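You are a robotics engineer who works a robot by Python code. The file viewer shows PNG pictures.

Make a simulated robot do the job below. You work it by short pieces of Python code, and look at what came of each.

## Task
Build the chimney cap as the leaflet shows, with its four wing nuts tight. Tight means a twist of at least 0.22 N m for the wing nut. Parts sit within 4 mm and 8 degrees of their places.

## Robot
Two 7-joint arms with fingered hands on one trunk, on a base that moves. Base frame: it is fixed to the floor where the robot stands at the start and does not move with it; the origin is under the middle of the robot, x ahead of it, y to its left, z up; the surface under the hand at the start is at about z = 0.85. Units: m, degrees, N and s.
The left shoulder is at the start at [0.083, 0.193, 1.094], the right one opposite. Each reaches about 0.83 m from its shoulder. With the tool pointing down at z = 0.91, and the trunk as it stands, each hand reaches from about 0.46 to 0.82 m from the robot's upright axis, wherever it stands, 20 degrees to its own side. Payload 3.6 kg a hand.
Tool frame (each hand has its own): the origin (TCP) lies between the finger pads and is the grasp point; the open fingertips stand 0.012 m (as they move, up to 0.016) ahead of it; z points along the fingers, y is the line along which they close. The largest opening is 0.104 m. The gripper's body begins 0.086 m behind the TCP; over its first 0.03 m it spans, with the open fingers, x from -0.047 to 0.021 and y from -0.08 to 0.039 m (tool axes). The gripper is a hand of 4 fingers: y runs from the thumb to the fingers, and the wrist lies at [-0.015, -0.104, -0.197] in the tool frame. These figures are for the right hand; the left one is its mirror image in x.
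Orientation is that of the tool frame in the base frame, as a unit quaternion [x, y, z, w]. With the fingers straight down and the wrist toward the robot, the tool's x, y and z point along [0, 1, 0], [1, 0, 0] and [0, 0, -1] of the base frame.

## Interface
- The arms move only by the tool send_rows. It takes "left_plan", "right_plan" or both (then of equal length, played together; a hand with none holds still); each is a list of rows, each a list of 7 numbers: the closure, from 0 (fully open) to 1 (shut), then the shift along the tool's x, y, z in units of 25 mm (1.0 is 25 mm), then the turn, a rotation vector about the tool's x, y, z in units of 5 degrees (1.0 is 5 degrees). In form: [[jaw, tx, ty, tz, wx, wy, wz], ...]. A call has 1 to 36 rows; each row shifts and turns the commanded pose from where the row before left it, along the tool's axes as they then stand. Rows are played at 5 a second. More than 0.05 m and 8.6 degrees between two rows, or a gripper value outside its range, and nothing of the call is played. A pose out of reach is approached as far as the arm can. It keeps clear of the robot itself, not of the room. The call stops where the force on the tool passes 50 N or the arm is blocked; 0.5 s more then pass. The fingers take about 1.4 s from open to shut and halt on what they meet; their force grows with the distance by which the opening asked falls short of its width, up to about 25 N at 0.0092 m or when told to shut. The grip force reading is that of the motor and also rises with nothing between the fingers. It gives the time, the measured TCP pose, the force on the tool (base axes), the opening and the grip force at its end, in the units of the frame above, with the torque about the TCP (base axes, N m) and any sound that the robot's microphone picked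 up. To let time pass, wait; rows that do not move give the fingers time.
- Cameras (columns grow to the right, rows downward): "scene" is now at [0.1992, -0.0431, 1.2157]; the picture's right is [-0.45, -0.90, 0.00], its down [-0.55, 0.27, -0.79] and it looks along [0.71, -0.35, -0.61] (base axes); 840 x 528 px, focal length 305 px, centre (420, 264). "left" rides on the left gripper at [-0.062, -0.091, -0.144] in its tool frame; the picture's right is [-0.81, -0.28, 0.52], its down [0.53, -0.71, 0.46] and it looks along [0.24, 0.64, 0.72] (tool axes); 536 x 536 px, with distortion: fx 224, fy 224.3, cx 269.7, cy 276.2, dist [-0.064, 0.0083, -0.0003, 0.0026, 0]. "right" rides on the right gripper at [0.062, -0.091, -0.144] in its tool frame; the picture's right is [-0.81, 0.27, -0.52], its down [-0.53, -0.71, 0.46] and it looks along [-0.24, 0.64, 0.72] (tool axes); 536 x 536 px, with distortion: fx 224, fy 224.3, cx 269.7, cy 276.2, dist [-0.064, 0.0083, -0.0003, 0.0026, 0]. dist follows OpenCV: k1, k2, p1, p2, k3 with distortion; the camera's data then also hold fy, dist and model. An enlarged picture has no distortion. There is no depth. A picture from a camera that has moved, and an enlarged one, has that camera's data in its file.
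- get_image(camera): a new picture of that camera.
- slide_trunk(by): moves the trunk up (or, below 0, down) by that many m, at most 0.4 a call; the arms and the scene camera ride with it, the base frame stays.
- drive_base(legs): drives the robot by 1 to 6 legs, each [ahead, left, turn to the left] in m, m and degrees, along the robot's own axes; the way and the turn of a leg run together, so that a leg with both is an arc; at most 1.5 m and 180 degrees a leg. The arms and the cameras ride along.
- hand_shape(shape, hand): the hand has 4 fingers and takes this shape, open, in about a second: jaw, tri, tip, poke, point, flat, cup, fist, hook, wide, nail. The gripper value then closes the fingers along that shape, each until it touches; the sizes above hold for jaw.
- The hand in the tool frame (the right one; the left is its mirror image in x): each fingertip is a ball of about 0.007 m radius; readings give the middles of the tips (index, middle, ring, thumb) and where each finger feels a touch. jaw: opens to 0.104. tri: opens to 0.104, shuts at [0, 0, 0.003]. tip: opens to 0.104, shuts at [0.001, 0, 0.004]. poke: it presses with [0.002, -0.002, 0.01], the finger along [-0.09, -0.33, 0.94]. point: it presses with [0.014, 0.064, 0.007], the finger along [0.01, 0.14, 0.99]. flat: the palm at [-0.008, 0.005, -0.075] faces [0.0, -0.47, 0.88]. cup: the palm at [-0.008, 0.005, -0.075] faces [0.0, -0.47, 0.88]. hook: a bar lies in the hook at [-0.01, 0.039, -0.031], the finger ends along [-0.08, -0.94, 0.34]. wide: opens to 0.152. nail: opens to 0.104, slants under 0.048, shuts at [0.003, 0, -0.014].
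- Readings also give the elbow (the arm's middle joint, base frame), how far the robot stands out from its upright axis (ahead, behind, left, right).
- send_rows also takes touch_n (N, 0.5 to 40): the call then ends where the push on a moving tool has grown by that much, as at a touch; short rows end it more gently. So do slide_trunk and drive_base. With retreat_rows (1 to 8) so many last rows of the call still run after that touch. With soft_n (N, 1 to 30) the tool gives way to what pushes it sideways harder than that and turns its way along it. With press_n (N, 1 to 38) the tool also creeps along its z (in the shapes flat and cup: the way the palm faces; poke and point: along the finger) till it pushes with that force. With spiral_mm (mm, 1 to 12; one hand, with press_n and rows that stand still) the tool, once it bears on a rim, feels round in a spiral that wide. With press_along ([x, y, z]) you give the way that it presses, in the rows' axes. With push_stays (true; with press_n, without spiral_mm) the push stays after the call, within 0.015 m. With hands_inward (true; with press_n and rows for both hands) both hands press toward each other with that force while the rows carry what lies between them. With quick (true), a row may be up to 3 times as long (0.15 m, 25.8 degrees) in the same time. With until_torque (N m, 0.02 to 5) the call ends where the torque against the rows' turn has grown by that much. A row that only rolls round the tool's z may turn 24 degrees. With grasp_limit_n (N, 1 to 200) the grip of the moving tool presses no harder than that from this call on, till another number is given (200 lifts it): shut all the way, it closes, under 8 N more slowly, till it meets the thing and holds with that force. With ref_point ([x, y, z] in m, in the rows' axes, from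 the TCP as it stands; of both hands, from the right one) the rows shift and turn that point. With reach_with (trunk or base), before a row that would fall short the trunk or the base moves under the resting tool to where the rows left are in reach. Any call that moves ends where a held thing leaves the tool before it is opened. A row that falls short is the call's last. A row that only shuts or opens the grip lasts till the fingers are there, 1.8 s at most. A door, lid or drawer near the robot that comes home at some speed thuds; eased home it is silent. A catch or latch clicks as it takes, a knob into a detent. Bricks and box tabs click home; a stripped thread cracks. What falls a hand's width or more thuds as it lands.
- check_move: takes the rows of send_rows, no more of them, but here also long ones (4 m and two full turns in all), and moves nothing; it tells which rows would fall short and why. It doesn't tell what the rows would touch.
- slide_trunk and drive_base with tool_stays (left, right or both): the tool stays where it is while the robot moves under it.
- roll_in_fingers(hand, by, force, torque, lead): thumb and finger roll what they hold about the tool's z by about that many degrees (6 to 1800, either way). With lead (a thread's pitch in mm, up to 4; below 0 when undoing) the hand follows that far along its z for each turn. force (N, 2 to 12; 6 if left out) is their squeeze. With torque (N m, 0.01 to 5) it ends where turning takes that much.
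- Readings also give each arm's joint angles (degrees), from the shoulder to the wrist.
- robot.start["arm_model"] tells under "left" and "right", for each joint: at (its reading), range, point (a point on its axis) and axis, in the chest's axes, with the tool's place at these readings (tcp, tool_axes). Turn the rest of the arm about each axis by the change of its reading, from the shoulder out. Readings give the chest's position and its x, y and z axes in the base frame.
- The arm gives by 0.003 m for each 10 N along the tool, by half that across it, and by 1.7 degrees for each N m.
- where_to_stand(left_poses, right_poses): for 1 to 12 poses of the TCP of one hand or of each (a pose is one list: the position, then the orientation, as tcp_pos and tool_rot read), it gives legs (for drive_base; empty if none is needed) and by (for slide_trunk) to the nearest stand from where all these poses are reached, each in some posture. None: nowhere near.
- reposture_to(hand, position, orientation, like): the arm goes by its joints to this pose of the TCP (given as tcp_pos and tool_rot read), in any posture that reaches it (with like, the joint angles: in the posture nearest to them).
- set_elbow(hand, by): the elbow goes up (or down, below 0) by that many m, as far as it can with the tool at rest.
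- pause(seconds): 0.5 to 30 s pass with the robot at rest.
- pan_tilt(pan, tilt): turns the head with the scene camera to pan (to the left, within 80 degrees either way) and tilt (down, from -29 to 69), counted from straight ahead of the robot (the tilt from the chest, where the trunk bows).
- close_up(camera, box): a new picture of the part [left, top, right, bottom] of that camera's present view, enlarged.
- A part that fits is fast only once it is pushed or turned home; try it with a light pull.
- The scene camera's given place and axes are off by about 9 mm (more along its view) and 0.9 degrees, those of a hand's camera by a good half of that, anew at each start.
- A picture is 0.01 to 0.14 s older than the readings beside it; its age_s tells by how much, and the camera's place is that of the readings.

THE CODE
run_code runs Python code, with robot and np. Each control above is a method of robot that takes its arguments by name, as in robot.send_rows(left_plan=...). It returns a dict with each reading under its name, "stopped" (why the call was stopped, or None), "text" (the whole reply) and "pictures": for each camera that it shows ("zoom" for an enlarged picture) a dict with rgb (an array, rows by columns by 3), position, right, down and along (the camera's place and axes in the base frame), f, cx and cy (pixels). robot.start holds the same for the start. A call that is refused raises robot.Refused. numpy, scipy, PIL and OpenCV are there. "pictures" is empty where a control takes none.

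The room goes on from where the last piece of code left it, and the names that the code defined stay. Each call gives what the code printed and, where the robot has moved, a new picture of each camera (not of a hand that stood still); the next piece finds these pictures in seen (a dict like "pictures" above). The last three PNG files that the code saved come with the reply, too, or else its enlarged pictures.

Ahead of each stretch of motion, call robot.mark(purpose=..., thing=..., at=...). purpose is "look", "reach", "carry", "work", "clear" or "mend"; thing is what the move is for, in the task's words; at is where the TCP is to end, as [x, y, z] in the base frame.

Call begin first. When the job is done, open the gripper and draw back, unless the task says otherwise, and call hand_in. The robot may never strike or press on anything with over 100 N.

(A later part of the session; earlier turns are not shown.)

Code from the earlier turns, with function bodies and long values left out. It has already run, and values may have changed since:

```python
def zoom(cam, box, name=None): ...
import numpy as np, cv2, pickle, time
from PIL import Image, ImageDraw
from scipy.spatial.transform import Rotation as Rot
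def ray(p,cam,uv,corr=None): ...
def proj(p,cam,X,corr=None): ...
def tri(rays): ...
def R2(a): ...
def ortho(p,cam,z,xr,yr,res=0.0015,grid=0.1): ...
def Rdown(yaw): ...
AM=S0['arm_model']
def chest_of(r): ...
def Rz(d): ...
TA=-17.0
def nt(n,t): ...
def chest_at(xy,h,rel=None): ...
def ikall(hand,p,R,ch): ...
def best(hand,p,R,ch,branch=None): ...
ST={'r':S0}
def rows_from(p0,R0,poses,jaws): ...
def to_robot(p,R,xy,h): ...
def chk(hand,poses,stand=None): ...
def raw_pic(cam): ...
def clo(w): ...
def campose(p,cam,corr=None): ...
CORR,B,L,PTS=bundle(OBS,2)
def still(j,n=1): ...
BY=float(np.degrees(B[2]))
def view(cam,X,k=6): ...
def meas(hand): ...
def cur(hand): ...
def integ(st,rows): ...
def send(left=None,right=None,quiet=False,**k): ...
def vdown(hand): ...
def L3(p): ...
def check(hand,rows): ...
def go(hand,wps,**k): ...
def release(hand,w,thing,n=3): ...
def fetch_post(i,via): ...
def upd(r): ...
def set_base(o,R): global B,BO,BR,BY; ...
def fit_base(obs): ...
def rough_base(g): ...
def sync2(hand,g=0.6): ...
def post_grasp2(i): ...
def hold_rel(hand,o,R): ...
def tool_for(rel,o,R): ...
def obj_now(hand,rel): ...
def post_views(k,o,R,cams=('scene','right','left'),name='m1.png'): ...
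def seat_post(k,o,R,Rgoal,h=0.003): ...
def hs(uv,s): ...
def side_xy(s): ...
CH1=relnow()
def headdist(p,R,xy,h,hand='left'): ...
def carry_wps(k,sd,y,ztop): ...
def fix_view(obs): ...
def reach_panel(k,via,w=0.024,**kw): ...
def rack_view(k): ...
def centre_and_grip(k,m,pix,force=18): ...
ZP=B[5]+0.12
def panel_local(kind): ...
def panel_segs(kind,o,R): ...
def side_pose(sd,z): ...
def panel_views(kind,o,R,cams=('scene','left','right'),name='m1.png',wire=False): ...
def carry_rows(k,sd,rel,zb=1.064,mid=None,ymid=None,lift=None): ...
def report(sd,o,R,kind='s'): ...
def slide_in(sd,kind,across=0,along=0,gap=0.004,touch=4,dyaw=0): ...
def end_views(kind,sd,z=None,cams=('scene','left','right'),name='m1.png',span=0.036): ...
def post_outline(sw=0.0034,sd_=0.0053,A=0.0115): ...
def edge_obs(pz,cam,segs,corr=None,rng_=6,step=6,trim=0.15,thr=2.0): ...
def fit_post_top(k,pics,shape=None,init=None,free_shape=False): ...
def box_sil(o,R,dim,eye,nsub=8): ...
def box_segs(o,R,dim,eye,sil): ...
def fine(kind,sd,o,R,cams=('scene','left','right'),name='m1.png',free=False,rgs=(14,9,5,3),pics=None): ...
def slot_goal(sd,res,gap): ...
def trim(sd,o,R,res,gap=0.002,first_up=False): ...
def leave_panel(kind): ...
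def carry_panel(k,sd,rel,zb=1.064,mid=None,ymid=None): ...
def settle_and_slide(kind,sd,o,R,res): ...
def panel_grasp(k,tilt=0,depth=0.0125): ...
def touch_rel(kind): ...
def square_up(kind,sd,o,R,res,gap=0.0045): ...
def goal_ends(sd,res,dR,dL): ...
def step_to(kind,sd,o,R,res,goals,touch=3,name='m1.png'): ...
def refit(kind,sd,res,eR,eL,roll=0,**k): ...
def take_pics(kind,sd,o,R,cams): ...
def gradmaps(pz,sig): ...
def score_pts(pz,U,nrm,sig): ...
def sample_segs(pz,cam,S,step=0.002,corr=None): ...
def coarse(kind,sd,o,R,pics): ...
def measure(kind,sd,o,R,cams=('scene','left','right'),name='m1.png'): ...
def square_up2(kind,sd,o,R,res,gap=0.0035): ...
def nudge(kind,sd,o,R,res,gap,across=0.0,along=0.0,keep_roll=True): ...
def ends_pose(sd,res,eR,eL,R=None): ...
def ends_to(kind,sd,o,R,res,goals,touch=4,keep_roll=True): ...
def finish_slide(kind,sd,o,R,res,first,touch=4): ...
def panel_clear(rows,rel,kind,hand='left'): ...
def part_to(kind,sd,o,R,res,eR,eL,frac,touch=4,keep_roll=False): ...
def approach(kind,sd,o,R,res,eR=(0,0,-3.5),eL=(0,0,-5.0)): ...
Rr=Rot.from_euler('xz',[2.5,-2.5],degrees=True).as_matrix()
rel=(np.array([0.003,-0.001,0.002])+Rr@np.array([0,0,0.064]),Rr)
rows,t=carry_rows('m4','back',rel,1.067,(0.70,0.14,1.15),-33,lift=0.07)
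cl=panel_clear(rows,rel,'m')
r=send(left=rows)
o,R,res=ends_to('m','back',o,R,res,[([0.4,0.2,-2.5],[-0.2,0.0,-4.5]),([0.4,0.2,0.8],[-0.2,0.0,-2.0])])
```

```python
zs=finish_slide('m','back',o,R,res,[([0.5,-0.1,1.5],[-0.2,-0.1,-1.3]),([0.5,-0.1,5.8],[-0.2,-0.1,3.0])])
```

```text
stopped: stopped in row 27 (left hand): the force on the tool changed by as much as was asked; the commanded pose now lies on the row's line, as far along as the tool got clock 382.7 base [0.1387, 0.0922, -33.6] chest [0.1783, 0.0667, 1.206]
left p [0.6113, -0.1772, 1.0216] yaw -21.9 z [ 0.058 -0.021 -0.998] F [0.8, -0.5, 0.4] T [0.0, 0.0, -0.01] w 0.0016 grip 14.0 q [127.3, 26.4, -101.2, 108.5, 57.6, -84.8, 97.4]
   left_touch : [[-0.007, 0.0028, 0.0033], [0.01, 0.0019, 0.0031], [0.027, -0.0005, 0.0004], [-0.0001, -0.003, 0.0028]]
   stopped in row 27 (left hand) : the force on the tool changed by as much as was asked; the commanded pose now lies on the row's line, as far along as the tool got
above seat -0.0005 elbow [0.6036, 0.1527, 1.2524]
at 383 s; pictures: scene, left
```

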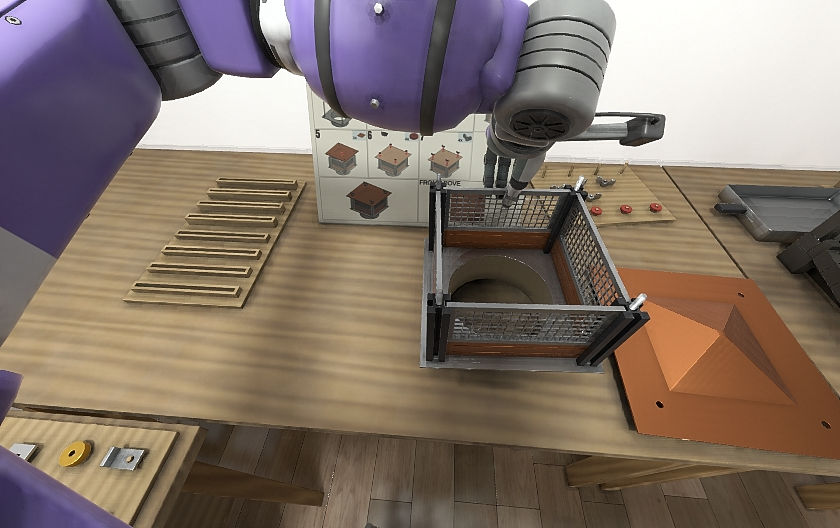

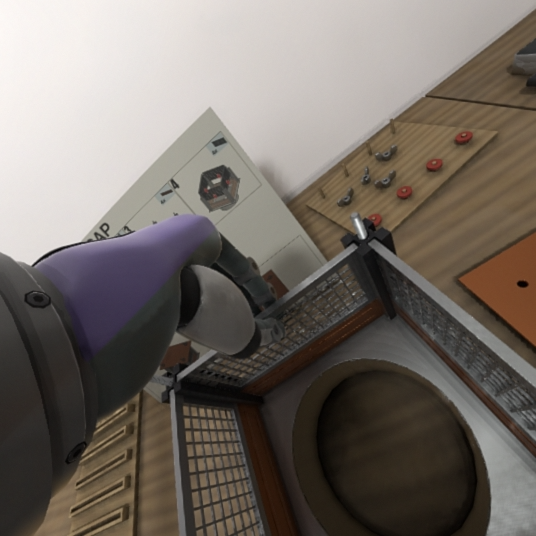

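```python
p,Rt=cur('left'); robot.mark(purpose='clear',thing='mesh panel',at=L3(np.r_[p[:2],1.10]))
send(left=still(clo(0.022)),quiet=True); print('touch after opening',ST['r'].get('left_touch'))
print({k:np.round(v,4).tolist() for k,v in PTS.items() if k[0] in 'lh'})
print(ST['r']['text'])
```

```text
touch after opening None
{'hNL': [0.3371, -0.2938, 0.8819], 'lNL': [0.3157, -0.2461, 0.8819], 'hNR': [0.2694, -0.4715, 0.8819], 'lNR': [0.2218, -0.4929, 0.8819], 'hFL': [0.5148, -0.3614, 0.8819], 'lFL': [0.5625, -0.3401, 0.8819], 'hFR': [0.4472, -0.5392, 0.8819], 'lFR': [0.4685, -0.5868, 0.8819], 'leafBL': [0.8207, 0.1225, 0.8579], 'leafTL': [0.9648, 0.0786, 1.1175], 'leafTR': [0.8404, -0.3234, 1.1175]}
clock: 384.0
left_tcp_pos: [0.6118, -0.1774, 1.0214]
left_tool_rot: [0.829, 0.559, 0.018, 0.024]
left_ft_force: [0.6, -0.1, -0.2]
left_mean force: [0.06, 0.09, 0.33]
left_torque: [-0.02, 0.03, -0.02]
left_width: 0.0208
left_finger_force: 0.0
left_shape: jaw
left_fingertips: [[-0.006, 0.0177, 0.0044], [0.0112, 0.0178, 0.0036], [0.028, 0.0187, -0.0003], [0.0, -0.0185, 0.0026]]
left_joint angles: [127.3, 26.4, -101.1, 108.4, 57.5, -84.7, 97.3]
left_elbow: [0.6036, 0.1527, 1.2524]
right_tcp_pos: [0.308, -0.445, 1.1403]
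right_tool_rot: [0.74, 0.672, -0.001, 0.002]
right_ft_force: [0.4, -0.6, 1.1]
right_mean force: [-0.29, 0.14, -0.07]
right_torque: [0.0, -0.01, 0.0]
right_width: 0.0434
right_finger_force: 0.0
right_shape: tri
right_fingertips: [[0.0089, 0.0287, 0.0032], [-0.0076, 0.03, 0.0035], [-0.0247, -0.0069, -0.0563], [0.0003, -0.0307, 0.0028]]
right_joint angles: [105.9, 86.3, -53.0, 110.2, 100.8, -78.8, -2.3]
right_elbow: [-0.0508, -0.3862, 1.2073]
left joints allow a turn about the tool's z of: [190.0, -120.0]
trunk travel left (down, up): [-0.43, 0.106]
robot x, y, heading: [0.1387, 0.0922, -33.6]
stands out: [0.597, 0.26, 0.368, 0.565]
chest position: [0.1784, 0.0666, 1.2061]
chest axes: [[0.7506, -0.5008, -0.431], [0.555, 0.8319, 0.0], [0.3585, -0.2392, 0.9024]]
head pan, tilt: [20.0, 50.0]
at 384 s; pictures: scene, left
```

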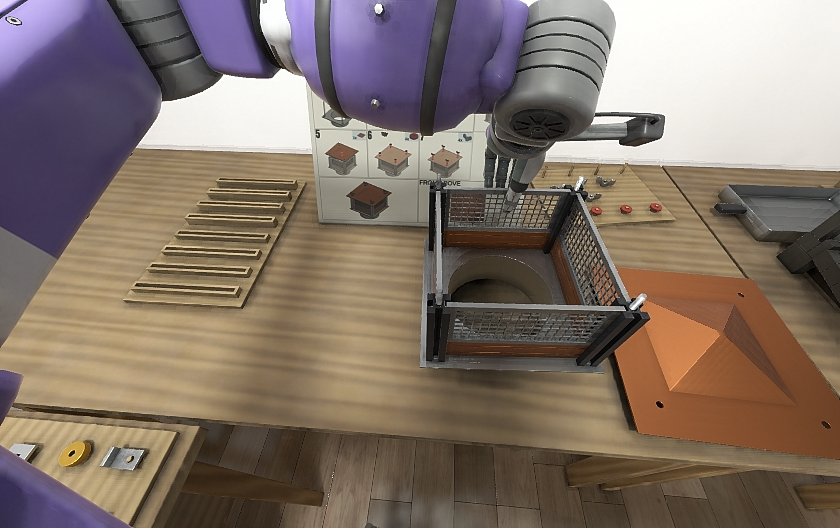

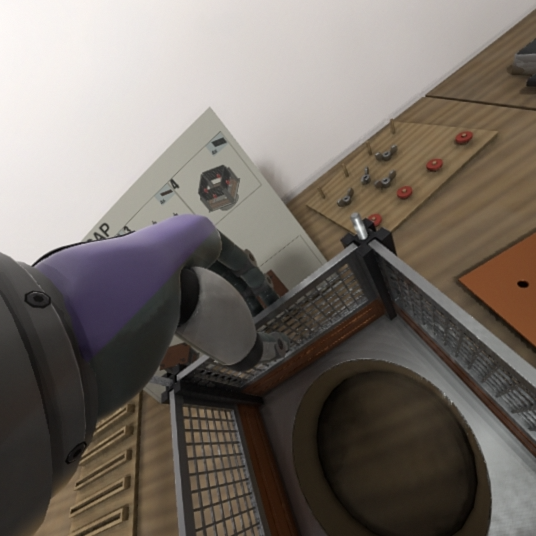

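```python
pr=raw_pic('right'); ps=raw_pic('scene'); pl=raw_pic('left')
a=ortho(pr,'right',0.853,(0.1,0.9),(-1.0,-0.1),res=0.0015); b=ortho(ps,'scene',0.853,(0.1,0.9),(-1.0,-0.1),res=0.0015)
im=Image.new('RGB',(a.size[0]*2,a.size[1])); im.paste(a,(0,0)); im.paste(b,(a.size[0],0)); im.save('m1.png')
Image.fromarray(pr['rgb']).resize((900,900),Image.LANCZOS).save('m2.png')
z=zoom('scene',[310,120,480,227],'m3.png')
```

```text
at 384 s; pictures: m1.png, m2.png, m3.png
```

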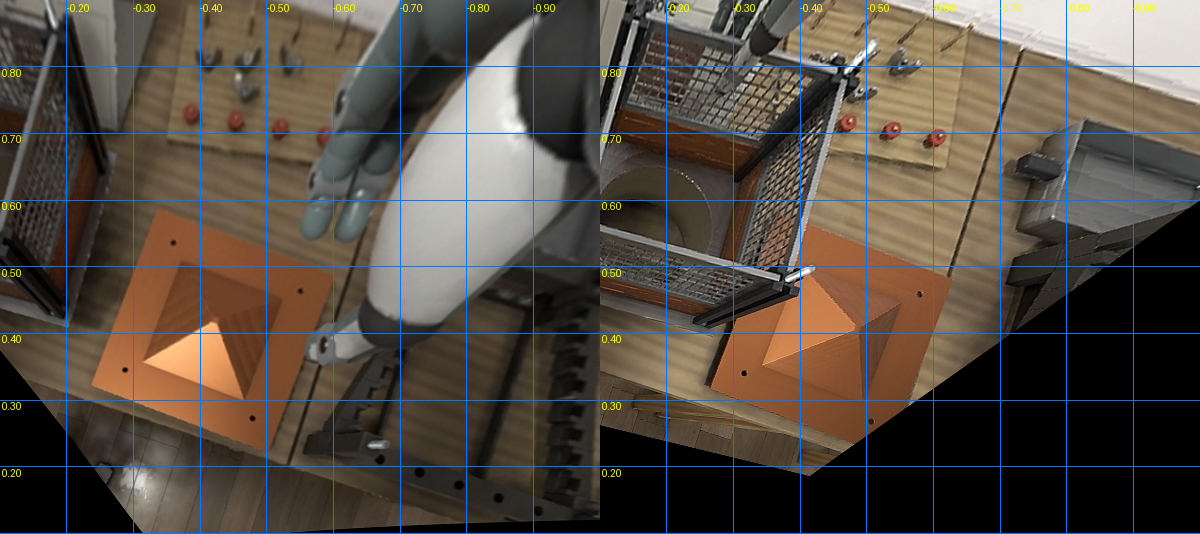

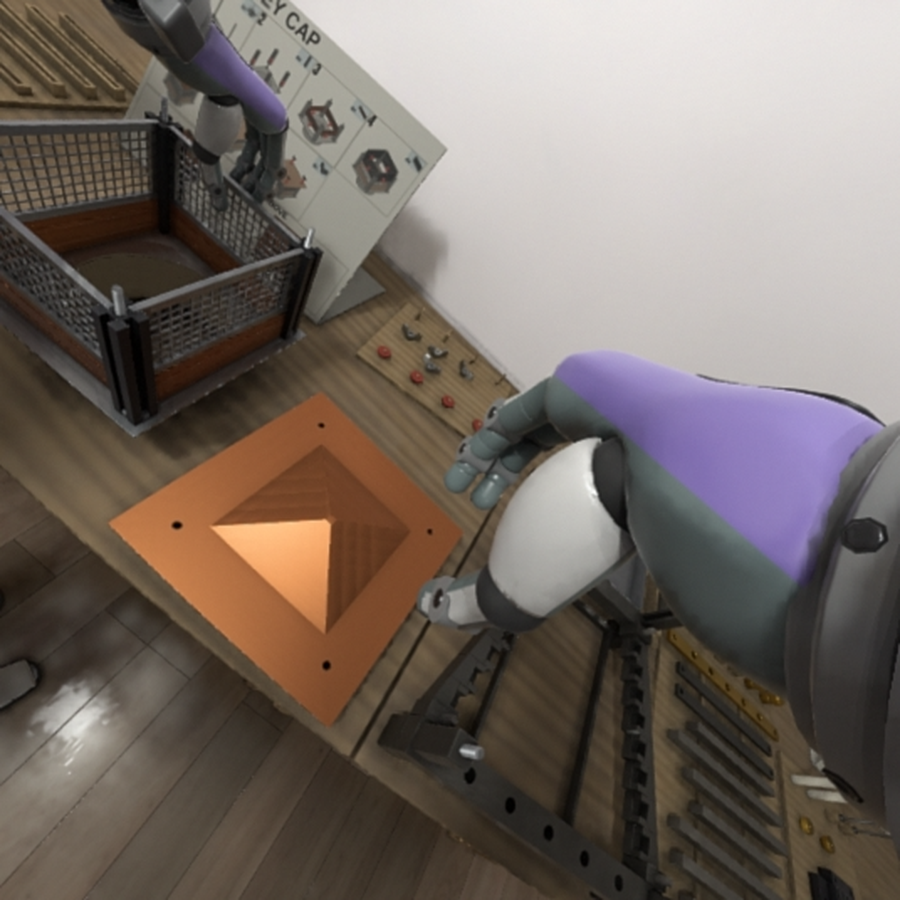

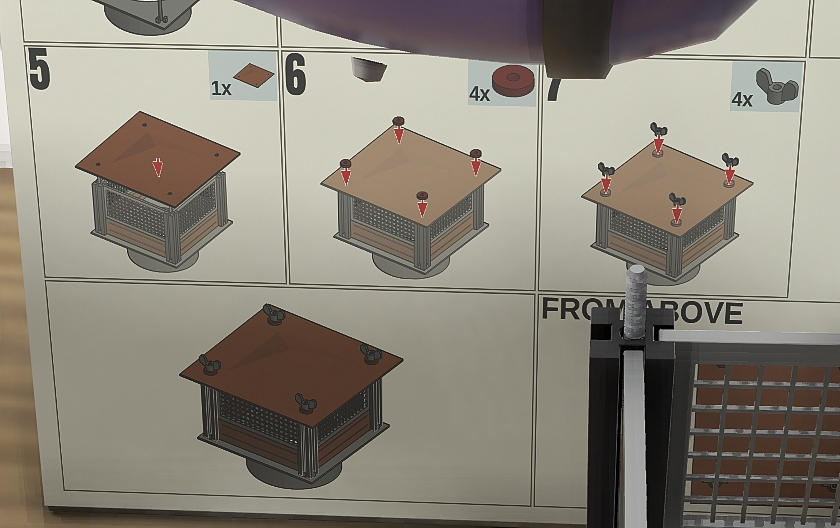

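```python
LO=np.array([0.3921,-0.4165,0.8819]); LY=-20.84; LH=0.132
def Rhang(yaw,a=45,roll=0):
    u=np.array([np.cos(np.radians(yaw)),np.sin(np.radians(yaw)),0])
    return Rot.from_rotvec(np.radians(roll)*u).as_matrix()@Rdown(yaw)@Rot.from_euler('x',a,degrees=True).as_matrix()
def lid_tool(hand,o,yaw,f,dyaw,a=45,out=0,up=0):
    """f: middle of the row of fingertips in the lid's axes (x left, y far)"""
    R=Rhang(yaw+dyaw,a); s=1 if hand=='left' else -1
    u=np.array([np.cos(np.radians(yaw+dyaw)),np.sin(np.radians(yaw+dyaw)),0])
    c=np.array(o)+Rdown(yaw)@np.array([f[0],f[1],0.003+0.0075])
    return c-R@np.array([s*0.011,0.011,0.003])+out*u+[0,0,up],R
DEST=np.r_[BO[:2],ZP+0.003]
ARR={1:{'left':((0.116,-0.116),135),'right':((-0.105,0.121),0)},
     2:{'left':((0.105,0.121),0),'right':((-0.116,-0.116),-135)}}
print(np.array(AM['left']['range']).tolist(),np.array(AM['right']['range']).tolist())
for ar in (1,2):
  for nm,(o_,y_) in (('pick',(LO,LY)),('place',(DEST,BY))):
    out=[]
    for n in (0.0,0.05,0.10,0.14):
      for t in np.arange(-0.6,0.3,0.05):
        for h in range(-40,41,10):
            ch=chest_at(nt(n,t),TA+h,CH1); mm=[]
            for hand in ('left','right'):
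                mm.append(min(best(hand,*lid_tool(hand,o_,y_,*ARR[ar][hand],up=up),ch,branch=-1)[0] for up in ((0,0.1) if nm=='pick' else (0,0.04))))
            out.append((round(min(mm),0),n,round(t,2),h,np.round(mm).tolist()))
    out.sort(reverse=True); print(ar,nm,*out[:8],sep='\n   ')
```

```text
[[-66.0, 170.0], [-23.0, 147.0], [-147.0, 147.0], [2.0, 144.0], [-164.0, 164.0], [-115.0, 115.0], [-172.0, 172.0]] [[-66.0, 170.0], [-23.0, 147.0], [-147.0, 147.0], [2.0, 144.0], [-164.0, 164.0], [-115.0, 115.0], [-172.0, 172.0]]
1
   pick
   (np.float64(34.0), 0.1, np.float64(-0.6), 40, [34.0, 35.0])
   (np.float64(33.0), 0.14, np.float64(-0.6), 40, [33.0, 35.0])
   (np.float64(33.0), 0.05, np.float64(-0.6), 40, [36.0, 33.0])
   (np.float64(31.0), 0.1, np.float64(-0.6), 30, [31.0, 34.0])
   (np.float64(30.0), 0.14, np.float64(-0.6), 30, [30.0, 35.0])
   (np.float64(30.0), 0.0, np.float64(-0.55), 40, [31.0, 30.0])
   (np.float64(27.0), 0.05, np.float64(-0.55), 40, [27.0, 32.0])
   (np.float64(27.0), 0.0, np.float64(-0.15), 20, [27.0, 29.0])
1
   place
   (np.float64(26.0), 0.14, np.float64(-0.3), 40, [26.0, 27.0])
   (np.float64(26.0), 0.14, np.float64(-0.35), 40, [30.0, 26.0])
   (np.float64(26.0), 0.05, np.float64(0.15), 20, [27.0, 26.0])
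   (np.float64(25.0), 0.14, np.float64(-0.3), 30, [25.0, 26.0])
   (np.float64(24.0), 0.1, np.float64(0.1), 30, [24.0, 27.0])
   (np.float64(24.0), 0.1, np.float64(-0.3), 40, [28.0, 24.0])
   (np.float64(24.0), 0.05, np.float64(0.1), 30, [24.0, 27.0])
   (np.float64(24.0), 0.05, np.float64(0.1), 20, [28.0, 24.0])
2
   pick
   (np.float64(33.0), 0.14, np.float64(0.1), -40, [33.0, 34.0])
   (np.float64(27.0), 0.0, np.float64(-0.35), -30, [28.0, 27.0])
   (np.float64(26.0), 0.14, np.float64(0.05), -30, [34.0, 26.0])
   (np.float64(26.0), 0.0, np.float64(-0.4), -20, [26.0, 29.0])
   (np.float64(25.0), 0.14, np.float64(0.05), -40, [34.0, 25.0])
   (np.float64(25.0), 0.1, np.float64(0.05), -40, [32.0, 25.0])
   (np.float64(25.0), 0.0, np.float64(-0.35), -20, [28.0, 25.0])
   (np.float64(24.0), 0.05, np.float64(-0.3), -40, [37.0, 24.0])
2
   place
   (np.float64(26.0), 0.05, np.float64(-0.1), -20, [26.0, 28.0])
   (np.float64(25.0), 0.1, np.float64(-0.15), -20, [25.0, 25.0])
   (np.float64(24.0), 0.1, np.float64(-0.1), -30, [28.0, 24.0])
   (np.float64(24.0), 0.1, np.float64(-0.2), -10, [24.0, 25.0])
   (np.float64(24.0), 0.05, np.float64(-0.15), -20, [26.0, 24.0])
   (np.float64(23.0), 0.1, np.float64(-0.05), -30, [27.0, 23.0])
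   (np.float64(23.0), 0.05, np.float64(0.25), -40, [23.0, 25.0])
   (np.float64(22.0), 0.05, np.float64(-0.05), -20, [22.0, 24.0])
at 384 s; pictures: none, as the robot has not moved
```

```python
def lidpath():
    return [(LO,LY),(LO+[0,0,0.1],LY),(LO+[0,0,0.2],LY),((LO+DEST)/2*[1,1,0]+[0,0,1.085],(LY+BY)/2),(DEST+[0,0,0.04],BY),(DEST,BY)]
VAR={'2a':{'left':((0.105,0.121),0),'right':((-0.116,-0.116),-135)},
     '2b':{'left':((0.116,0.116),30),'right':((-0.116,-0.116),-135)},
     '2c':{'left':((0.105,0.121),0),'right':((-0.121,-0.105),-100)},
     '1a':{'left':((0.116,-0.116),135),'right':((-0.105,0.121),0)}}
for ar in VAR:
    out=[]
    for n in (0.0,0.05,0.10,0.14):
      for t in np.arange(-0.45,0.21,0.05):
        for h in (range(-50,1,10) if ar[0]=='2' else range(0,51,10)):
            ch=chest_at(nt(n,t),TA+h,CH1); mm=[]
            for hand in ('left','right'):
                mm.append(min(best(hand,*lid_tool(hand,o_,y_,*VAR[ar][hand]),ch,branch=-1)[0] for o_,y_ in lidpath()))
            out.append((int(min(mm)),n,round(float(t),2),h,np.round(mm).tolist()))
    out.sort(reverse=True); print(ar,*out[:7],sep='\n   ')
ch=chest_of(ST['r'])
for hand in ('left','right'):
    for o_,y_ in lidpath():
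        m_,q=best(hand,*lid_tool(hand,o_,y_,*VAR['2a'][hand]),ch,branch=-1); print(hand,round(m_),None if q is None else np.round(q))
```

```text
2a
   (14, 0.1, 0.15, -50, [22.0, 15.0])
   (14, 0.05, 0.1, -50, [19.0, 15.0])
   (12, 0.14, 0.15, -50, [22.0, 12.0])
   (11, 0.14, 0.2, -50, [12.0, 17.0])
   (10, 0.14, 0.05, -30, [25.0, 10.0])
   (10, 0.1, 0.1, -50, [25.0, 10.0])
   (10, 0.05, 0.05, -50, [23.0, 11.0])
2b
   (20, 0.1, 0.2, -50, [23.0, 20.0])
   (18, 0.05, 0.15, -50, [22.0, 19.0])
   (17, 0.14, 0.2, -50, [25.0, 17.0])
   (14, 0.1, 0.15, -50, [27.0, 15.0])
   (14, 0.05, 0.1, -50, [26.0, 15.0])
   (14, 0.0, 0.1, -50, [14.0, 15.0])
   (12, 0.14, 0.15, -50, [28.0, 12.0])
2c
   (26, 0.14, 0.1, -50, [26.0, 29.0])
   (25, 0.14, 0.05, -50, [26.0, 29.0])
   (25, 0.1, 0.1, -50, [25.0, 29.0])
   (25, 0.1, 0.05, -50, [25.0, 26.0])
   (23, 0.14, 0.1, -40, [24.0, 27.0])
   (23, 0.14, -0.0, -50, [23.0, 23.0])
   (23, 0.1, -0.0, -40, [25.0, 24.0])
1a
   (11, 0.1, -0.3, 40, [11.0, 24.0])
   (11, 0.05, -0.05, 20, [12.0, 21.0])
   (10, 0.14, -0.2, 40, [11.0, 23.0])
   (10, 0.14, -0.45, 50, [14.0, 10.0])
   (10, 0.1, -0.05, 20, [11.0, 24.0])
   (10, 0.1, -0.2, 30, [10.0, 23.0])
   (10, 0.1, -0.25, 50, [11.0, 23.0])
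left -99 None
left -99 None
left -99 None
left 16 [ 130.   -1. -104.   36.  116.  -99.   51.]
left 26 [ 141.   26. -121.   66.  125.  -88.   50.]
left 29 [ 136.   27. -117.   68.  120.  -86.   52.]
right 41 [ -3. 103.  -1. 101. 103. -53. 131.]
right 39 [ 25. 107. -14. 105. 109. -66. 130.]
right 35 [ 32. 111.  -7. 102. 116. -80. 130.]
right 21 [ 21. 123.   6. 123. 123. -66. 149.]
right 6 [  99.   53.  -49.  132.   99. -109. -166.]
right 4 [  86.   51.  -44.  134.   91. -111. -168.]
at 384 s; pictures: none, as the robot has not moved
```

```python
res_=[]
for dr in (-120,-128):
  for dl in (0,15):
    V={'left':((0.108,0.120),dl),'right':((-0.117,-0.113),dr)}
    out=[]
    for n in (0.06,0.10,0.13):
      for t in np.arange(-0.1,0.21,0.04):
        for h in range(-50,-14,5):
            ch=chest_at(nt(n,t),TA+h,CH1); mm=[]
            for hand in ('left','right'):
                mm.append(min(best(hand,*lid_tool(hand,o_,y_,*V[hand]),ch,branch=-1)[0] for o_,y_ in [lidpath()[i] for i in (0,2,4,5)]))
            out.append((int(min(mm)),n,round(float(t),2),h,np.round(mm).tolist()))
    out.sort(reverse=True); print(dr,dl,*out[:3],'..',*[q for q in out if q[3]>=-35][:3],sep='\n   ')
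V={'left':((0.108,0.120),10),'right':((-0.117,-0.113),-122)}
for st in ((0.12,0.08,-35),(0.12,0.12,-42)):
  stand=(nt(*st[:2]),TA+st[2])
  for hand in ('left','right'):
    ps=[lid_tool(hand,LO,LY,*V[hand],up=0.22)]
    if hand=='right': ps=[(ps[0][0],Rhang(LY-60,20))]+ps
    ps+=[lid_tool(hand,o_,y_,*V[hand]) for o_,y_ in lidpath()]
    print(st,hand,chk(hand,ps,stand)['text'].split('fingertips')[0])
```

```text
-120
   0
   (23, 0.1, 0.14, -50, [23.0, 25.0])
   (22, 0.13, 0.18, -50, [22.0, 28.0])
   (22, 0.13, 0.14, -50, [26.0, 23.0])
   ..
   (16, 0.1, -0.06, -20, [21.0, 16.0])
   (15, 0.13, -0.06, -30, [27.0, 15.0])
   (15, 0.13, -0.1, -35, [24.0, 15.0])
-120
   15
   (26, 0.13, 0.18, -50, [26.0, 28.0])
   (25, 0.1, 0.14, -50, [26.0, 25.0])
   (24, 0.06, 0.1, -50, [24.0, 24.0])
   ..
   (16, 0.1, -0.06, -20, [23.0, 16.0])
   (15, 0.13, 0.14, -35, [16.0, 15.0])
   (15, 0.13, -0.06, -30, [28.0, 15.0])
-128
   0
   (21, 0.13, 0.18, -50, [22.0, 21.0])
   (19, 0.1, 0.14, -50, [23.0, 19.0])
   (19, 0.06, 0.1, -50, [22.0, 19.0])
   ..
   (17, 0.1, -0.02, -25, [24.0, 18.0])
   (16, 0.13, -0.02, -30, [28.0, 16.0])
   (16, 0.13, -0.06, -35, [25.0, 16.0])
-128
   15
   (21, 0.13, 0.18, -50, [26.0, 21.0])
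   (19, 0.1, 0.14, -50, [26.0, 19.0])
   (19, 0.06, 0.1, -50, [24.0, 19.0])
   ..
   (17, 0.1, -0.02, -25, [25.0, 18.0])
   (16, 0.13, -0.02, -30, [29.0, 16.0])
   (16, 0.13, -0.06, -35, [26.0, 16.0])
(0.12, 0.08, -35) left every row is in reach
left 
(0.12, 0.08, -35) right right hand would fall short: row 8 (row 8: the arm would meet the other arm; short by 0.03 m and 0.0 degrees; the last pose is in reach with the trunk moved by -0.05 m; with reach_with the robot looks for a place from which the rows are in reach)
right 
(0.12, 0.12, -42) left every row is in reach
left 
(0.12, 0.12, -42) right right hand would fall short: row 7, 8 (row 7: the arm would meet the other arm; short by 0.04 m and 1.0 degrees; the last pose is in reach with the trunk moved by 0.1 m; with reach_with the robot looks for a place from which the rows are in reach)
right
at 384 s; pictures: scene
```

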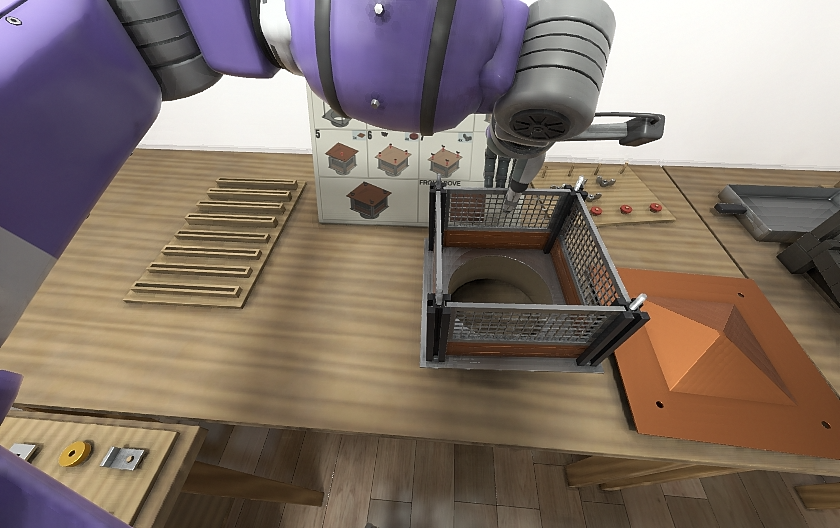

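```python
for dl in (110,122,135):
  for dr in (0,-12):
    V={'left':((0.117,-0.113),dl),'right':((-0.105,0.120),dr)}
    out=[]
    for n in (0.02,0.06,0.10,0.13):
      for t in np.arange(-0.5,-0.09,0.05):
        for h in range(20,51,10):
            ch=chest_at(nt(n,t),TA+h,CH1); mm=[]
            for hand in ('left','right'):
                mm.append(min(best(hand,*lid_tool(hand,o_,y_,*V[hand]),ch,branch=-1)[0] for o_,y_ in [lidpath()[i] for i in (0,2,4,5)]))
            out.append((int(min(mm)),n,round(float(t),2),h,np.round(mm).tolist()))
    out.sort(reverse=True); print(dl,dr,*out[:4],sep='\n   ')
def chk2(L,Rr,stand=None):
    d={}
    for hand,ps in (('left',L),('right',Rr)):
        if stand is not None: ps=[to_robot(p,R,*stand) for p,R in ps]
        d[hand+'_plan']=rows_from(*cur(hand),ps,[0.5]*len(ps))
    return robot.check_move(**d)['text']
```

```text
110
   0
   (24, 0.13, -0.4, 50, [28.0, 24.0])
   (23, 0.1, -0.35, 50, [24.0, 24.0])
   (21, 0.13, -0.35, 50, [22.0, 25.0])
   (21, 0.06, -0.3, 50, [21.0, 22.0])
110
   -12
   (25, 0.13, -0.4, 50, [28.0, 25.0])
   (23, 0.1, -0.35, 50, [24.0, 24.0])
   (21, 0.13, -0.35, 50, [22.0, 26.0])
   (21, 0.06, -0.3, 50, [21.0, 22.0])
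122
   0
   (18, 0.13, -0.4, 50, [18.0, 24.0])
   (17, 0.1, -0.2, 30, [17.0, 25.0])
   (17, 0.1, -0.4, 50, [20.0, 17.0])
   (16, 0.13, -0.15, 40, [17.0, 24.0])
122
   -12
   (20, 0.1, -0.4, 50, [20.0, 23.0])
   (18, 0.13, -0.4, 50, [18.0, 25.0])
   (17, 0.1, -0.2, 30, [17.0, 26.0])
   (16, 0.13, -0.15, 40, [17.0, 26.0])
135
   0
   (18, 0.1, -0.25, 40, [19.0, 25.0])
   (18, 0.06, -0.2, 40, [18.0, 23.0])
   (17, 0.13, -0.2, 50, [18.0, 28.0])
   (16, 0.13, -0.25, 50, [17.0, 24.0])
135
   -12
   (18, 0.1, -0.25, 40, [19.0, 26.0])
   (18, 0.06, -0.2, 40, [18.0, 23.0])
   (17, 0.13, -0.2, 50, [18.0, 29.0])
   (16, 0.13, -0.25, 50, [17.0, 26.0])
at 384 s; pictures: none, as the robot has not moved
```

```python
def lid_seq(V):
    L={}
    for hand in ('left','right'):
        L[hand]=[lid_tool(hand,LO,LY,*V[hand],up=0.23,out=0.04),lid_tool(hand,LO,LY,*V[hand],out=0.035)]+[lid_tool(hand,o_,y_,*V[hand]) for o_,y_ in lidpath()]+[lid_tool(hand,DEST,BY,*V[hand],out=0.04)]
    return L
for dl in (112,125):
  V={'left':((0.117,-0.113),dl),'right':((-0.105,0.120),-5)}; L=lid_seq(V)
  for st in ((0.10,-0.35,50),(0.10,-0.33,40),(0.06,-0.3,40),(0.1,-0.2,30),(0.06,-0.2,30),(0.06,-0.15,22)):
    print(dl,st,chk2(L['left'],L['right'],(nt(*st[:2]),TA+st[2])).split('fingertips')[0].replace('\n',' ')[:420])
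for dr in (-112,-125):
  V={'left':((0.105,0.120),5),'right':((-0.117,-0.113),dr)}; L=lid_seq(V)
  for st in ((0.10,0.12,-50),(0.10,0.08,-42)):
    print(dr,st,chk2(L['left'],L['right'],(nt(*st[:2]),TA+st[2])).split('fingertips')[0].replace('\n',' ')[:420])
```

```text
112 (0.1, -0.35, 50) every row is in reach left 
112 (0.1, -0.33, 40) every row is in reach left 
112 (0.06, -0.3, 40) right hand would fall short: row 9 (row 9: the arm is stretched; short by 0.018 m and 0.0 degrees; no clear posture reaches the last pose from here; it does with the base 0.1 m ahead and 0.0 to the left; it does with the tool turned by [5.0, -21.0, -21.0] degrees about the base axes; with reach_with the robot looks for a place from which the rows are in reach) left 
112 (0.1, -0.2, 30) left hand would fall short: row 2, 3, 4, 5 (row 2: the arm would meet the robot's body; short by 0.088 m and 0.0 degrees; another posture of the arm reaches the last pose; with reach_with the robot looks for a place from which the rows are in reach) left 
112 (0.06, -0.2, 30) every row is in reach left 
112 (0.06, -0.15, 22) left hand would fall short: row 1, 2, 3, 4, 5 (row 1: the arm would meet the robot's body; short by 0.005 m and 2.0 degrees; another posture of the arm reaches the last pose; with reach_with the robot looks for a place from which the rows are in reach) right hand would fall short: row 9 (row 9: the arm is stretched; short by 0.011 m and 0.0 degrees; no clear posture reaches the last pose from here; it does with the b
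125 (0.1, -0.35, 50) every row is in reach left 
125 (0.1, -0.33, 40) left hand would fall short: row 2 (row 2: joint 3, 7 at its end (1 is at the shoulder); short by 0.012 m and 0.0 degrees; another posture of the arm reaches the last pose; with reach_with the robot looks for a place from which the rows are in reach) left 
125 (0.06, -0.3, 40) right hand would fall short: row 9 (row 9: the arm is stretched; short by 0.018 m and 0.0 degrees; no clear posture reaches the last pose from here; it does with the base 0.1 m ahead and 0.0 to the left; it does with the tool turned by [5.0, -21.0, -21.0] degrees about the base axes; with reach_with the robot looks for a place from which the rows are in reach) left 
125 (0.1, -0.2, 30) left hand would fall short: row 1, 2, 3, 4, 5, 6 (row 1: the arm would meet the robot's body; short by 0.041 m and 12.0 degrees; another posture of the arm reaches the last pose; with reach_with the robot looks for a place from which the rows are in reach) left 
125 (0.06, -0.2, 30) left hand would fall short: row 1, 2, 3, 4, 5 (row 1: the arm would meet the robot's body; short by 0.02 m and 7.0 degrees; another posture of the arm reaches the last pose; with reach_with the robot looks for a place from which the rows are in reach) left 
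125 (0.06, -0.15, 22) left hand would fall short: row 1, 2, 3, 4, 5, 6 (row 1: the arm would meet the robot's body; short by 0.047 m and 16.0 degrees; another posture of the arm reaches the last pose; with reach_with the robot looks for a place from which the rows are in reach) right hand would fall short: row 9 (row 9: the arm is stretched; short by 0.012 m and 0.0 degrees; no clear posture reaches the last pose from here; it does with t
-112 (0.1, 0.12, -50) every row is in reach left 
-112 (0.1, 0.08, -42) every row is in reach left 
-125 (0.1, 0.12, -50) every row is in reach left 
-125 (0.1, 0.08, -42) every row is in reach left
at 384 s; pictures: scene
```

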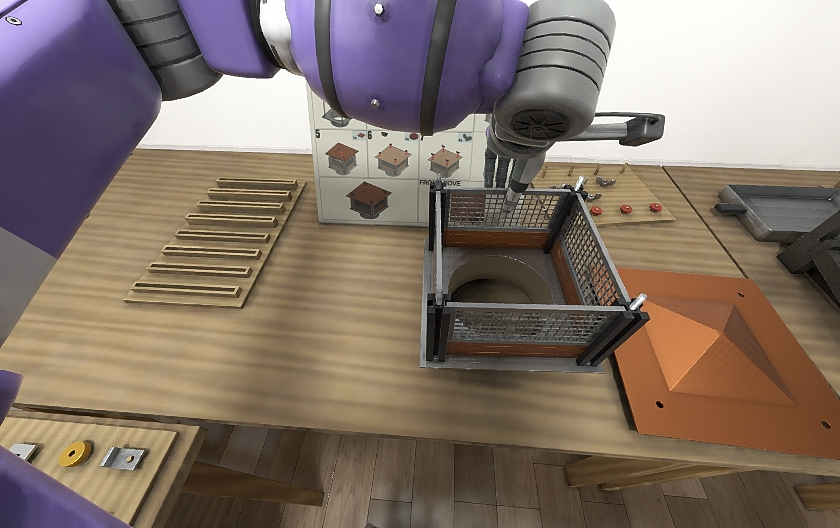

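```python
def segdist(a,b,P):
    P=np.atleast_2d(P); d=b-a; u=np.clip((P-a)@d/(d@d),0,1); return np.linalg.norm(P-(a+u[:,None]*d),axis=1)
def capobs():
    P=[PTS['t'+k] for k in ('NL','NR','FL','FR')]
    for a,b in (('NL','NR'),('NR','FR'),('FR','FL'),('FL','NL')):
        for u in np.linspace(0,1,15): P.append(np.r_[(PTS['t'+a]*u+PTS['t'+b]*(1-u))[:2],1.04])
    return np.array(P)
def fore_clear(hand,p,R,ch,obs):
    Q,m,el=ikall(hand,p,R,ch); s=1 if hand=='left' else -1
    W=p+R@np.array([s*0.015,-0.104,-0.197]); out=[]
    for q,mm,e in zip(Q,m,el):
        if mm>3 and q[5]<0:
            d=(e-W)/np.linalg.norm(e-W); out.append((e[2],segdist(W+0.11*d,W+0.18*d,obs).min()-0.06,mm,*q))
    return np.array(out)
for fx in (0.105,0.07):
  for st in ((0.10,0.08,-42),(0.12,0.03,-35),(0.12,0.0,-40),(0.10,-0.04,-30)):
    ch=chest_at(nt(*st[:2]),TA+st[2],CH1)
    a=fore_clear('left',*lid_tool('left',LO,LY,(fx,0.120),5,out=0.03),ch,capobs())
    if len(a)==0: print(fx,st,'none'); continue
    i=np.argmax(a[:,2]); print(fx,st,'elbow z %.2f..%.2f'%(a[:,0].min(),a[:,0].max()),'clear mm %.0f..%.0f'%(a[:,1].min()*1000,a[:,1].max()*1000),'best',np.round(a[i,:3],3),np.round(a[i,3:]))
```

```text
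0.105 (0.1, 0.08, -42) elbow z 1.06..1.21 clear mm -31..38 best [ 1.12  -0.012 24.621] [ 99.  23. -73.  45.  79. -90.  63.]
0.105 (0.12, 0.03, -35) elbow z 1.04..1.23 clear mm -43..34 best [ 1.174  0.011 37.464] [ 113.   24. -107.   57.  106.  -76.   67.]
0.105 (0.12, 0.0, -40) elbow z 1.03..1.26 clear mm -51..70 best [ 1.181  0.016 39.401] [ 114.   38. -108.   72.  103.  -74.   71.]
0.105 (0.1, -0.04, -30) elbow z 1.04..1.24 clear mm -37..35 best [ 1.179  0.011 37.708] [ 114.   26. -109.   60.  106.  -76.   61.]
0.07 (0.1, 0.08, -42) elbow z 1.11..1.17 clear mm 2..37 best [1.106 0.003 5.532] [ 94.  -1.   0.  26.   5. -99.  44.]
0.07 (0.12, 0.03, -35) elbow z 1.05..1.21 clear mm -29..39 best [ 1.131 -0.004 26.654] [103.  17. -83.  47.  86. -87.  65.]
0.07 (0.12, 0.0, -40) elbow z 1.03..1.24 clear mm -42..84 best [ 1.18   0.02  38.558] [ 114.   32. -108.   64.  105.  -75.   70.]
0.07 (0.1, -0.04, -30) elbow z 1.04..1.22 clear mm -31..75 best [ 1.154  0.009 32.002] [108.  21. -97.  52.  97. -82.  61.]
at 384 s; pictures: none, as the robot has not moved
```

```python
p,Rt=meas('left'); ims=[]; PV={}
for cam,k in (('right',6),('scene',6),('left',3)):
    pz=view(cam,p+Rt@np.array([0,-0.005,-0.025]),k); PV[cam]=pz
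    im=Image.fromarray(pz['rgb']); d=ImageDraw.Draw(im)
    for t in ST['r']['left_fingertips']:
        u=proj(pz,cam,p+Rt@np.array(t)); d.ellipse([u[0]-2,u[1]-2,u[0]+2,u[1]+2],outline=(255,0,255))
    ims.append(im)
W=sum(i.size[0] for i in ims); im=Image.new('RGB',(W,536)); x=0
for i in ims: im.paste(i,(x,0)); x+=i.size[0]
im.save('m1.png'); print([i.size for i in ims])
```

```text
[(536, 536), (840, 528), (536, 536)]
at 384 s; pictures: m1.png
```

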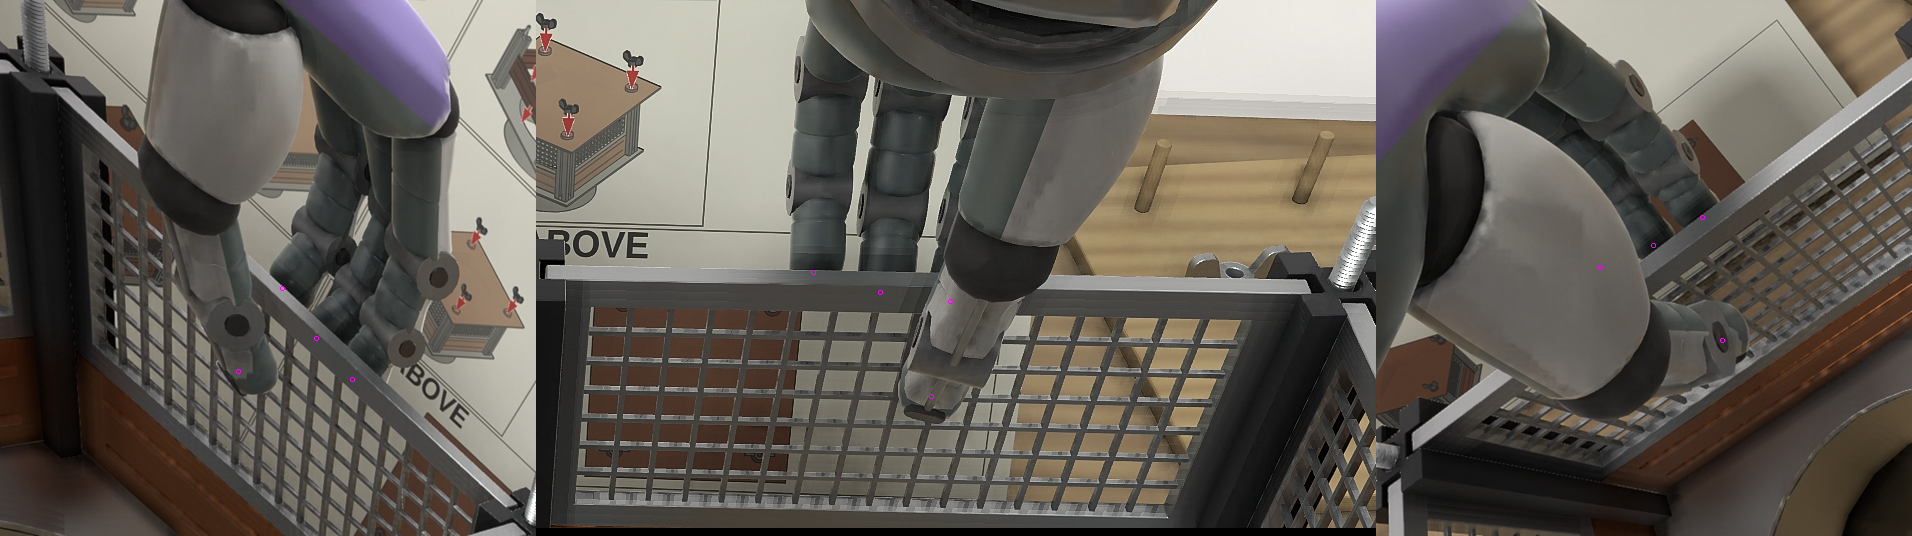

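```python
for nm,ob in (('thumb IP',[('right',(237,324)),('left',(343,334))]),('index PIP',[('right',(438,277)),('left',(261,85))]),('index DIP',[('right',(406,348)),('left',(312,152))]),('thumb MCP',[('right',(193,195)),('scene',(467,255)),('left',(244,360))]),('thumb tip',[('right',(252,368)),('scene',(395,392))])):
    X,e=tri([ray(PV[c],c,u) for c,u in ob]); print(nm,np.round(Rt.T@(X-p)*1000,1),e)
print(np.linalg.norm(campose(PV['right'],'right')[0]-p)/PV['right']['f'])
```

```text
thumb IP [ -9.2 -26.4 -19.9] [np.float64(0.5), np.float64(0.5)]
index PIP [-16.4  36.7 -35.7] [np.float64(0.9), np.float64(0.9)]
index DIP [-14.6  28.6 -11.9] [np.float64(0.9), np.float64(0.9)]
thumb MCP [ -2.9 -34.7 -50.9] [np.float64(1.4), np.float64(0.7), np.float64(1.7)]
thumb tip [ -0.2 -14.9   2.9] [np.float64(1.3), np.float64(1.3)]
0.00045351695298159836
at 384 s; pictures: none, as the robot has not moved
```

```python
def lid_tool(hand,o,yaw,f,dyaw,th,style,out=0,up=0,roll=0):
    """f: pinch point in the lid's axes (x left, y far); dyaw: outward direction; th: fingers' pitch below level"""
    s=1 if hand=='left' else -1; yo=yaw+dyaw
    u=np.array([np.cos(np.radians(yo)),np.sin(np.radians(yo)),0])
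    R=Rhang(yo,90-th) if style=='hang' else Rdown(yo+180)@Rot.from_euler('x',th-90,degrees=True).as_matrix()
    R=Rot.from_rotvec(np.radians(roll)*u).as_matrix()@R
    c=np.array(o)+Rdown(yaw)@np.array([f[0],f[1],0.0015])
    return c-R@np.array([s*0.005,0,0.003])+out*u+[0,0,up],R
for dl in (120,135,155):
  for thr in (35,45):
    V={'left':((0.112,-0.112),dl,30,'thumb'),'right':((-0.10,0.116),-8,thr,'hang')}
    out=[]
    for n in (0.02,0.06,0.10,0.13):
      for t in np.arange(-0.5,-0.04,0.05):
        for h in range(10,51,10):
            ch=chest_at(nt(n,t),TA+h,CH1); mm=[]
            for hand in ('left','right'):
                mm.append(min(best(hand,*lid_tool(hand,o_,y_,*V[hand]),ch,branch=-1 if hand=='right' else None)[0] for o_,y_ in [lidpath()[i] for i in (0,2,4,5)]))
            out.append((int(min(mm)),n,round(float(t),2),h,np.round(mm).tolist()))
    out.sort(reverse=True); print(dl,thr,*out[:4],sep='\n   ')
```

```text
120
   35
   (22, 0.13, -0.3, 50, [22.0, 23.0])
   (22, 0.06, -0.05, 40, [23.0, 23.0])
   (22, 0.06, -0.1, 50, [27.0, 23.0])
   (22, 0.06, -0.15, 50, [27.0, 23.0])
120
   45
   (26, 0.06, -0.15, 50, [27.0, 27.0])
   (26, 0.02, -0.2, 50, [30.0, 26.0])
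   (25, 0.06, -0.1, 50, [27.0, 26.0])
   (25, 0.02, -0.1, 40, [30.0, 26.0])
135
   35
   (19, 0.1, -0.35, 50, [21.0, 19.0])
   (19, 0.02, -0.1, 50, [23.0, 20.0])
   (18, 0.06, -0.05, 50, [18.0, 22.0])
   (18, 0.06, -0.25, 50, [19.0, 19.0])
135
   45
   (25, 0.02, -0.2, 50, [25.0, 26.0])
   (24, 0.02, -0.15, 50, [25.0, 25.0])
   (24, 0.02, -0.25, 50, [27.0, 24.0])
   (22, 0.06, -0.3, 50, [23.0, 22.0])
155
   35
   (17, 0.02, -0.1, 50, [17.0, 20.0])
   (15, 0.02, -0.15, 50, [15.0, 19.0])
   (14, 0.02, -0.05, 40, [15.0, 17.0])
   (13, 0.06, -0.05, 50, [13.0, 22.0])
155
   45
   (17, 0.02, -0.1, 50, [17.0, 25.0])
   (15, 0.02, -0.15, 50, [15.0, 25.0])
   (14, 0.02, -0.05, 40, [15.0, 27.0])
   (13, 0.06, -0.05, 50, [13.0, 24.0])
at 384 s; pictures: none, as the robot has not moved
```

```python
def lid_seq(V):
    L={}
    for hand in ('left','right'):
        L[hand]=[lid_tool(hand,LO,LY,*V[hand],up=0.23,out=0.05),lid_tool(hand,LO,LY,*V[hand],out=0.04)]+[lid_tool(hand,o_,y_,*V[hand]) for o_,y_ in lidpath()]+[lid_tool(hand,DEST,BY,*V[hand],out=0.035)]
    return L
import re
for dl in (120,135):
  V={'left':((0.112,-0.112),dl,30,'thumb'),'right':((-0.10,0.116),-8,40,'hang')}; L=lid_seq(V)
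  for h in (30,40,50):
    for n in (0.02,0.06,0.10):
      line=[]
      for t in (-0.35,-0.3,-0.25,-0.2,-0.15,-0.1):
        tx=chk2(L['left'],L['right'],(nt(n,t),TA+h))
        line.append('ok' if tx.startswith('every') else ' '.join(a[0]+b.replace(', ','') for a,b in re.findall(r'(left|right) hand would fall short: row ([\d, ]+) \(',tx)))
      print(dl,h,n,' | '.join('%-12s'%q for q in line))
```

```text
120 30 0.02 l9 r789      | r789         | r789         | r789         | r79          | r19         
120 30 0.06 r789         | r789         | r789         | r9           | l1           | l1          
120 30 0.1 r789         | r9           | l1           | l12          | l12          | l12 r5      
120 40 0.02 l789 r789    | l9 r789      | r789         | r9           | r59          | r5          
120 40 0.06 l89 r789     | r9           | r9           | r16          | ok           | ok          
120 40 0.1 r9           | ok           | r1           | ok           | l1           | l12         
120 50 0.02 l789 r789    | l789 r1789   | r9           | ok           | ok           | ok          
120 50 0.06 l789 r9      | l9           | ok           | ok           | ok           | ok          
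120 50 0.1 l789         | ok           | ok           | ok           | l1           | l1          
135 30 0.02 r789         | r789         | r789         | l1 r789      | l12 r789     | l1 r19      
135 30 0.06 r789         | l1 r789      | l12 r789     | l12 r9       | l12789       | l12789      
135 30 0.1 l1 r789      | l12 r9       | l123456      | l1234567     | l1234567     | l123456789 r5
135 40 0.02 r789         | r789         | r789         | r9           | r59          | l1 r5       
135 40 0.06 r789         | r9           | l1           | l12 r16      | l12 r12      | l12         
135 40 0.1 r9           | l1           | l12 r1       | l1234        | l123456      | l1234567    
135 50 0.02 l89 r789     | r179         | r9           | ok           | ok           | ok          
135 50 0.06 r9           | ok           | ok           | l1           | l12          | l12         
135 50 0.1 ok           | ok           | l1           | l12          | l1234        | l123456
at 384 s; pictures: scene
```

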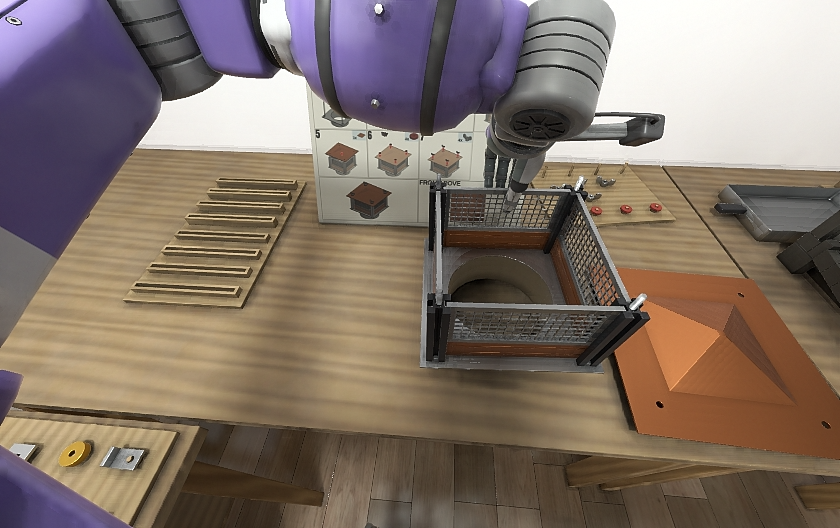

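```python
def hand_spheres(hand,p,R):
    S=[]
    for x,dz in ((-0.006,0),(0.011,0),(0.028,-0.004)):
        S+=[(x,0.0175,0.004+dz,0.007),(x,0.029,-0.012+dz,0.008),(x*1.1,0.037,-0.036+dz,0.008),(x*1.2,0.032,-0.075+dz,0.012)]
    S+=[(0,-0.018,0.003,0.007),(0,-0.026,-0.02,0.008),(-0.003,-0.035,-0.051,0.011),(-0.005,-0.035,-0.08,0.02),(0.012,0,-0.1,0.035),(0.012,-0.04,-0.125,0.035),(0.012,-0.07,-0.15,0.035),(0.015,-0.104,-0.197,0.048),(-0.062,-0.091,-0.144,0.026)]
    S=np.array(S); S[:,0]*=1 if hand=='left' else -1
    return p+S[:,:3]@R.T,S[:,3]
def boxd(C,r,o,R,h): 
    return (np.linalg.norm(np.maximum(np.abs((C-o)@R)-h,0),axis=1)-r)
def room(hand,p,R):
    C,r=hand_spheres(hand,p,R); Rb=Rz(TA)
    cap=min(boxd(C,r,np.r_[BO[:2],0.976],BR,[0.106,0.106,0.06]).min(),boxd(C,r,np.r_[BO[:2],0.9145],BR,[0.115,0.115,0.0015]).min(),min((segdist(PTS['t'+k],PTS['t'+k]-[0,0,0.03],C)-r-0.003).min() for k in ('NL','NR','FL','FR')))
    bench=boxd(C,r,np.r_[nt(0.675,0),0.83],Rb,[0.325,1.2,0.023]).min()
    junk=min(boxd(C,r,np.r_[nt(0.52,-0.66),0.92],Rb,[0.15,0.195,0.075]).min(),boxd(C,r,np.r_[nt(0.83,-0.65),0.875],Rb,[0.1,0.17,0.025]).min())
    return cap,bench,junk
def room_rows(hand,rows,start=None):
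    p,R=start or cur(hand); out=[]
    for rw in rows: p,R=integ((p,R),[rw]); out.append(room(hand,p,R))
    return np.round(np.array(out).T*1000).astype(int)
def lid_tool(hand,o,yaw,f,dyaw,th,style,out=0,up=0,roll=0):
    """f: where the thumb's line of closing meets the lid, in the lid's axes (x left, y far); dyaw: outward direction; th: fingers' pitch below level"""
    yo=yaw+dyaw; u=np.array([np.cos(np.radians(yo)),np.sin(np.radians(yo)),0])
    R=Rhang(yo,90-th) if style=='hang' else Rdown(yo+180)@Rot.from_euler('x',th-90,degrees=True).as_matrix()
    R=Rot.from_rotvec(np.radians(roll)*u).as_matrix()@R
    c=np.array(o)+Rdown(yaw)@np.array([f[0],f[1],0.0015])
    return c-R@np.array([0,0,0.003])+out*u+[0,0,up],R
V={'left':((0.109,-0.118),130,24,'thumb'),'right':((-0.066,0.114),-3,38,'hang')}; L=lid_seq(V)
for hand in L: print(hand,[tuple(int(v*1000) for v in room(hand,*q)) for q in L[hand]])
for h in (46,52):
    for n in (0.06,0.09):
      line=[]
      for t in (-0.34,-0.31,-0.28,-0.25,-0.22):
        tx=chk2(L['left'],L['right'],(nt(n,t),TA+h))
        line.append('ok' if tx.startswith('every') else ' '.join(a[0]+b.replace(', ','') for a,b in re.findall(r'(left|right) hand would fall short: row ([\d, ]+) \(',tx)))
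      print(h,n,' | '.join('%-12s'%q for q in line))
```

```text
left [(92, 221, 346), (42, 3, 313), (36, 3, 280), (46, 93, 280), (78, 181, 298), (42, 181, 435), (24, 172, 573), (7, 134, 568), (33, 143, 594)]
right [(265, 235, 118), (197, 5, 61), (185, 5, 52), (209, 105, 55), (253, 205, 98), (104, 208, 233), (21, 202, 383), (8, 162, 377), (28, 162, 379)]
46 0.06 r789         | r789         | r9           | r19          | r16         
46 0.09 r79          | r9           | r1           | r12          | l1          
52 0.06 l89 r789     | r19          | r9           | ok           | ok          
52 0.09 r19          | ok           | ok           | ok           | l1
at 384 s; pictures: scene
```

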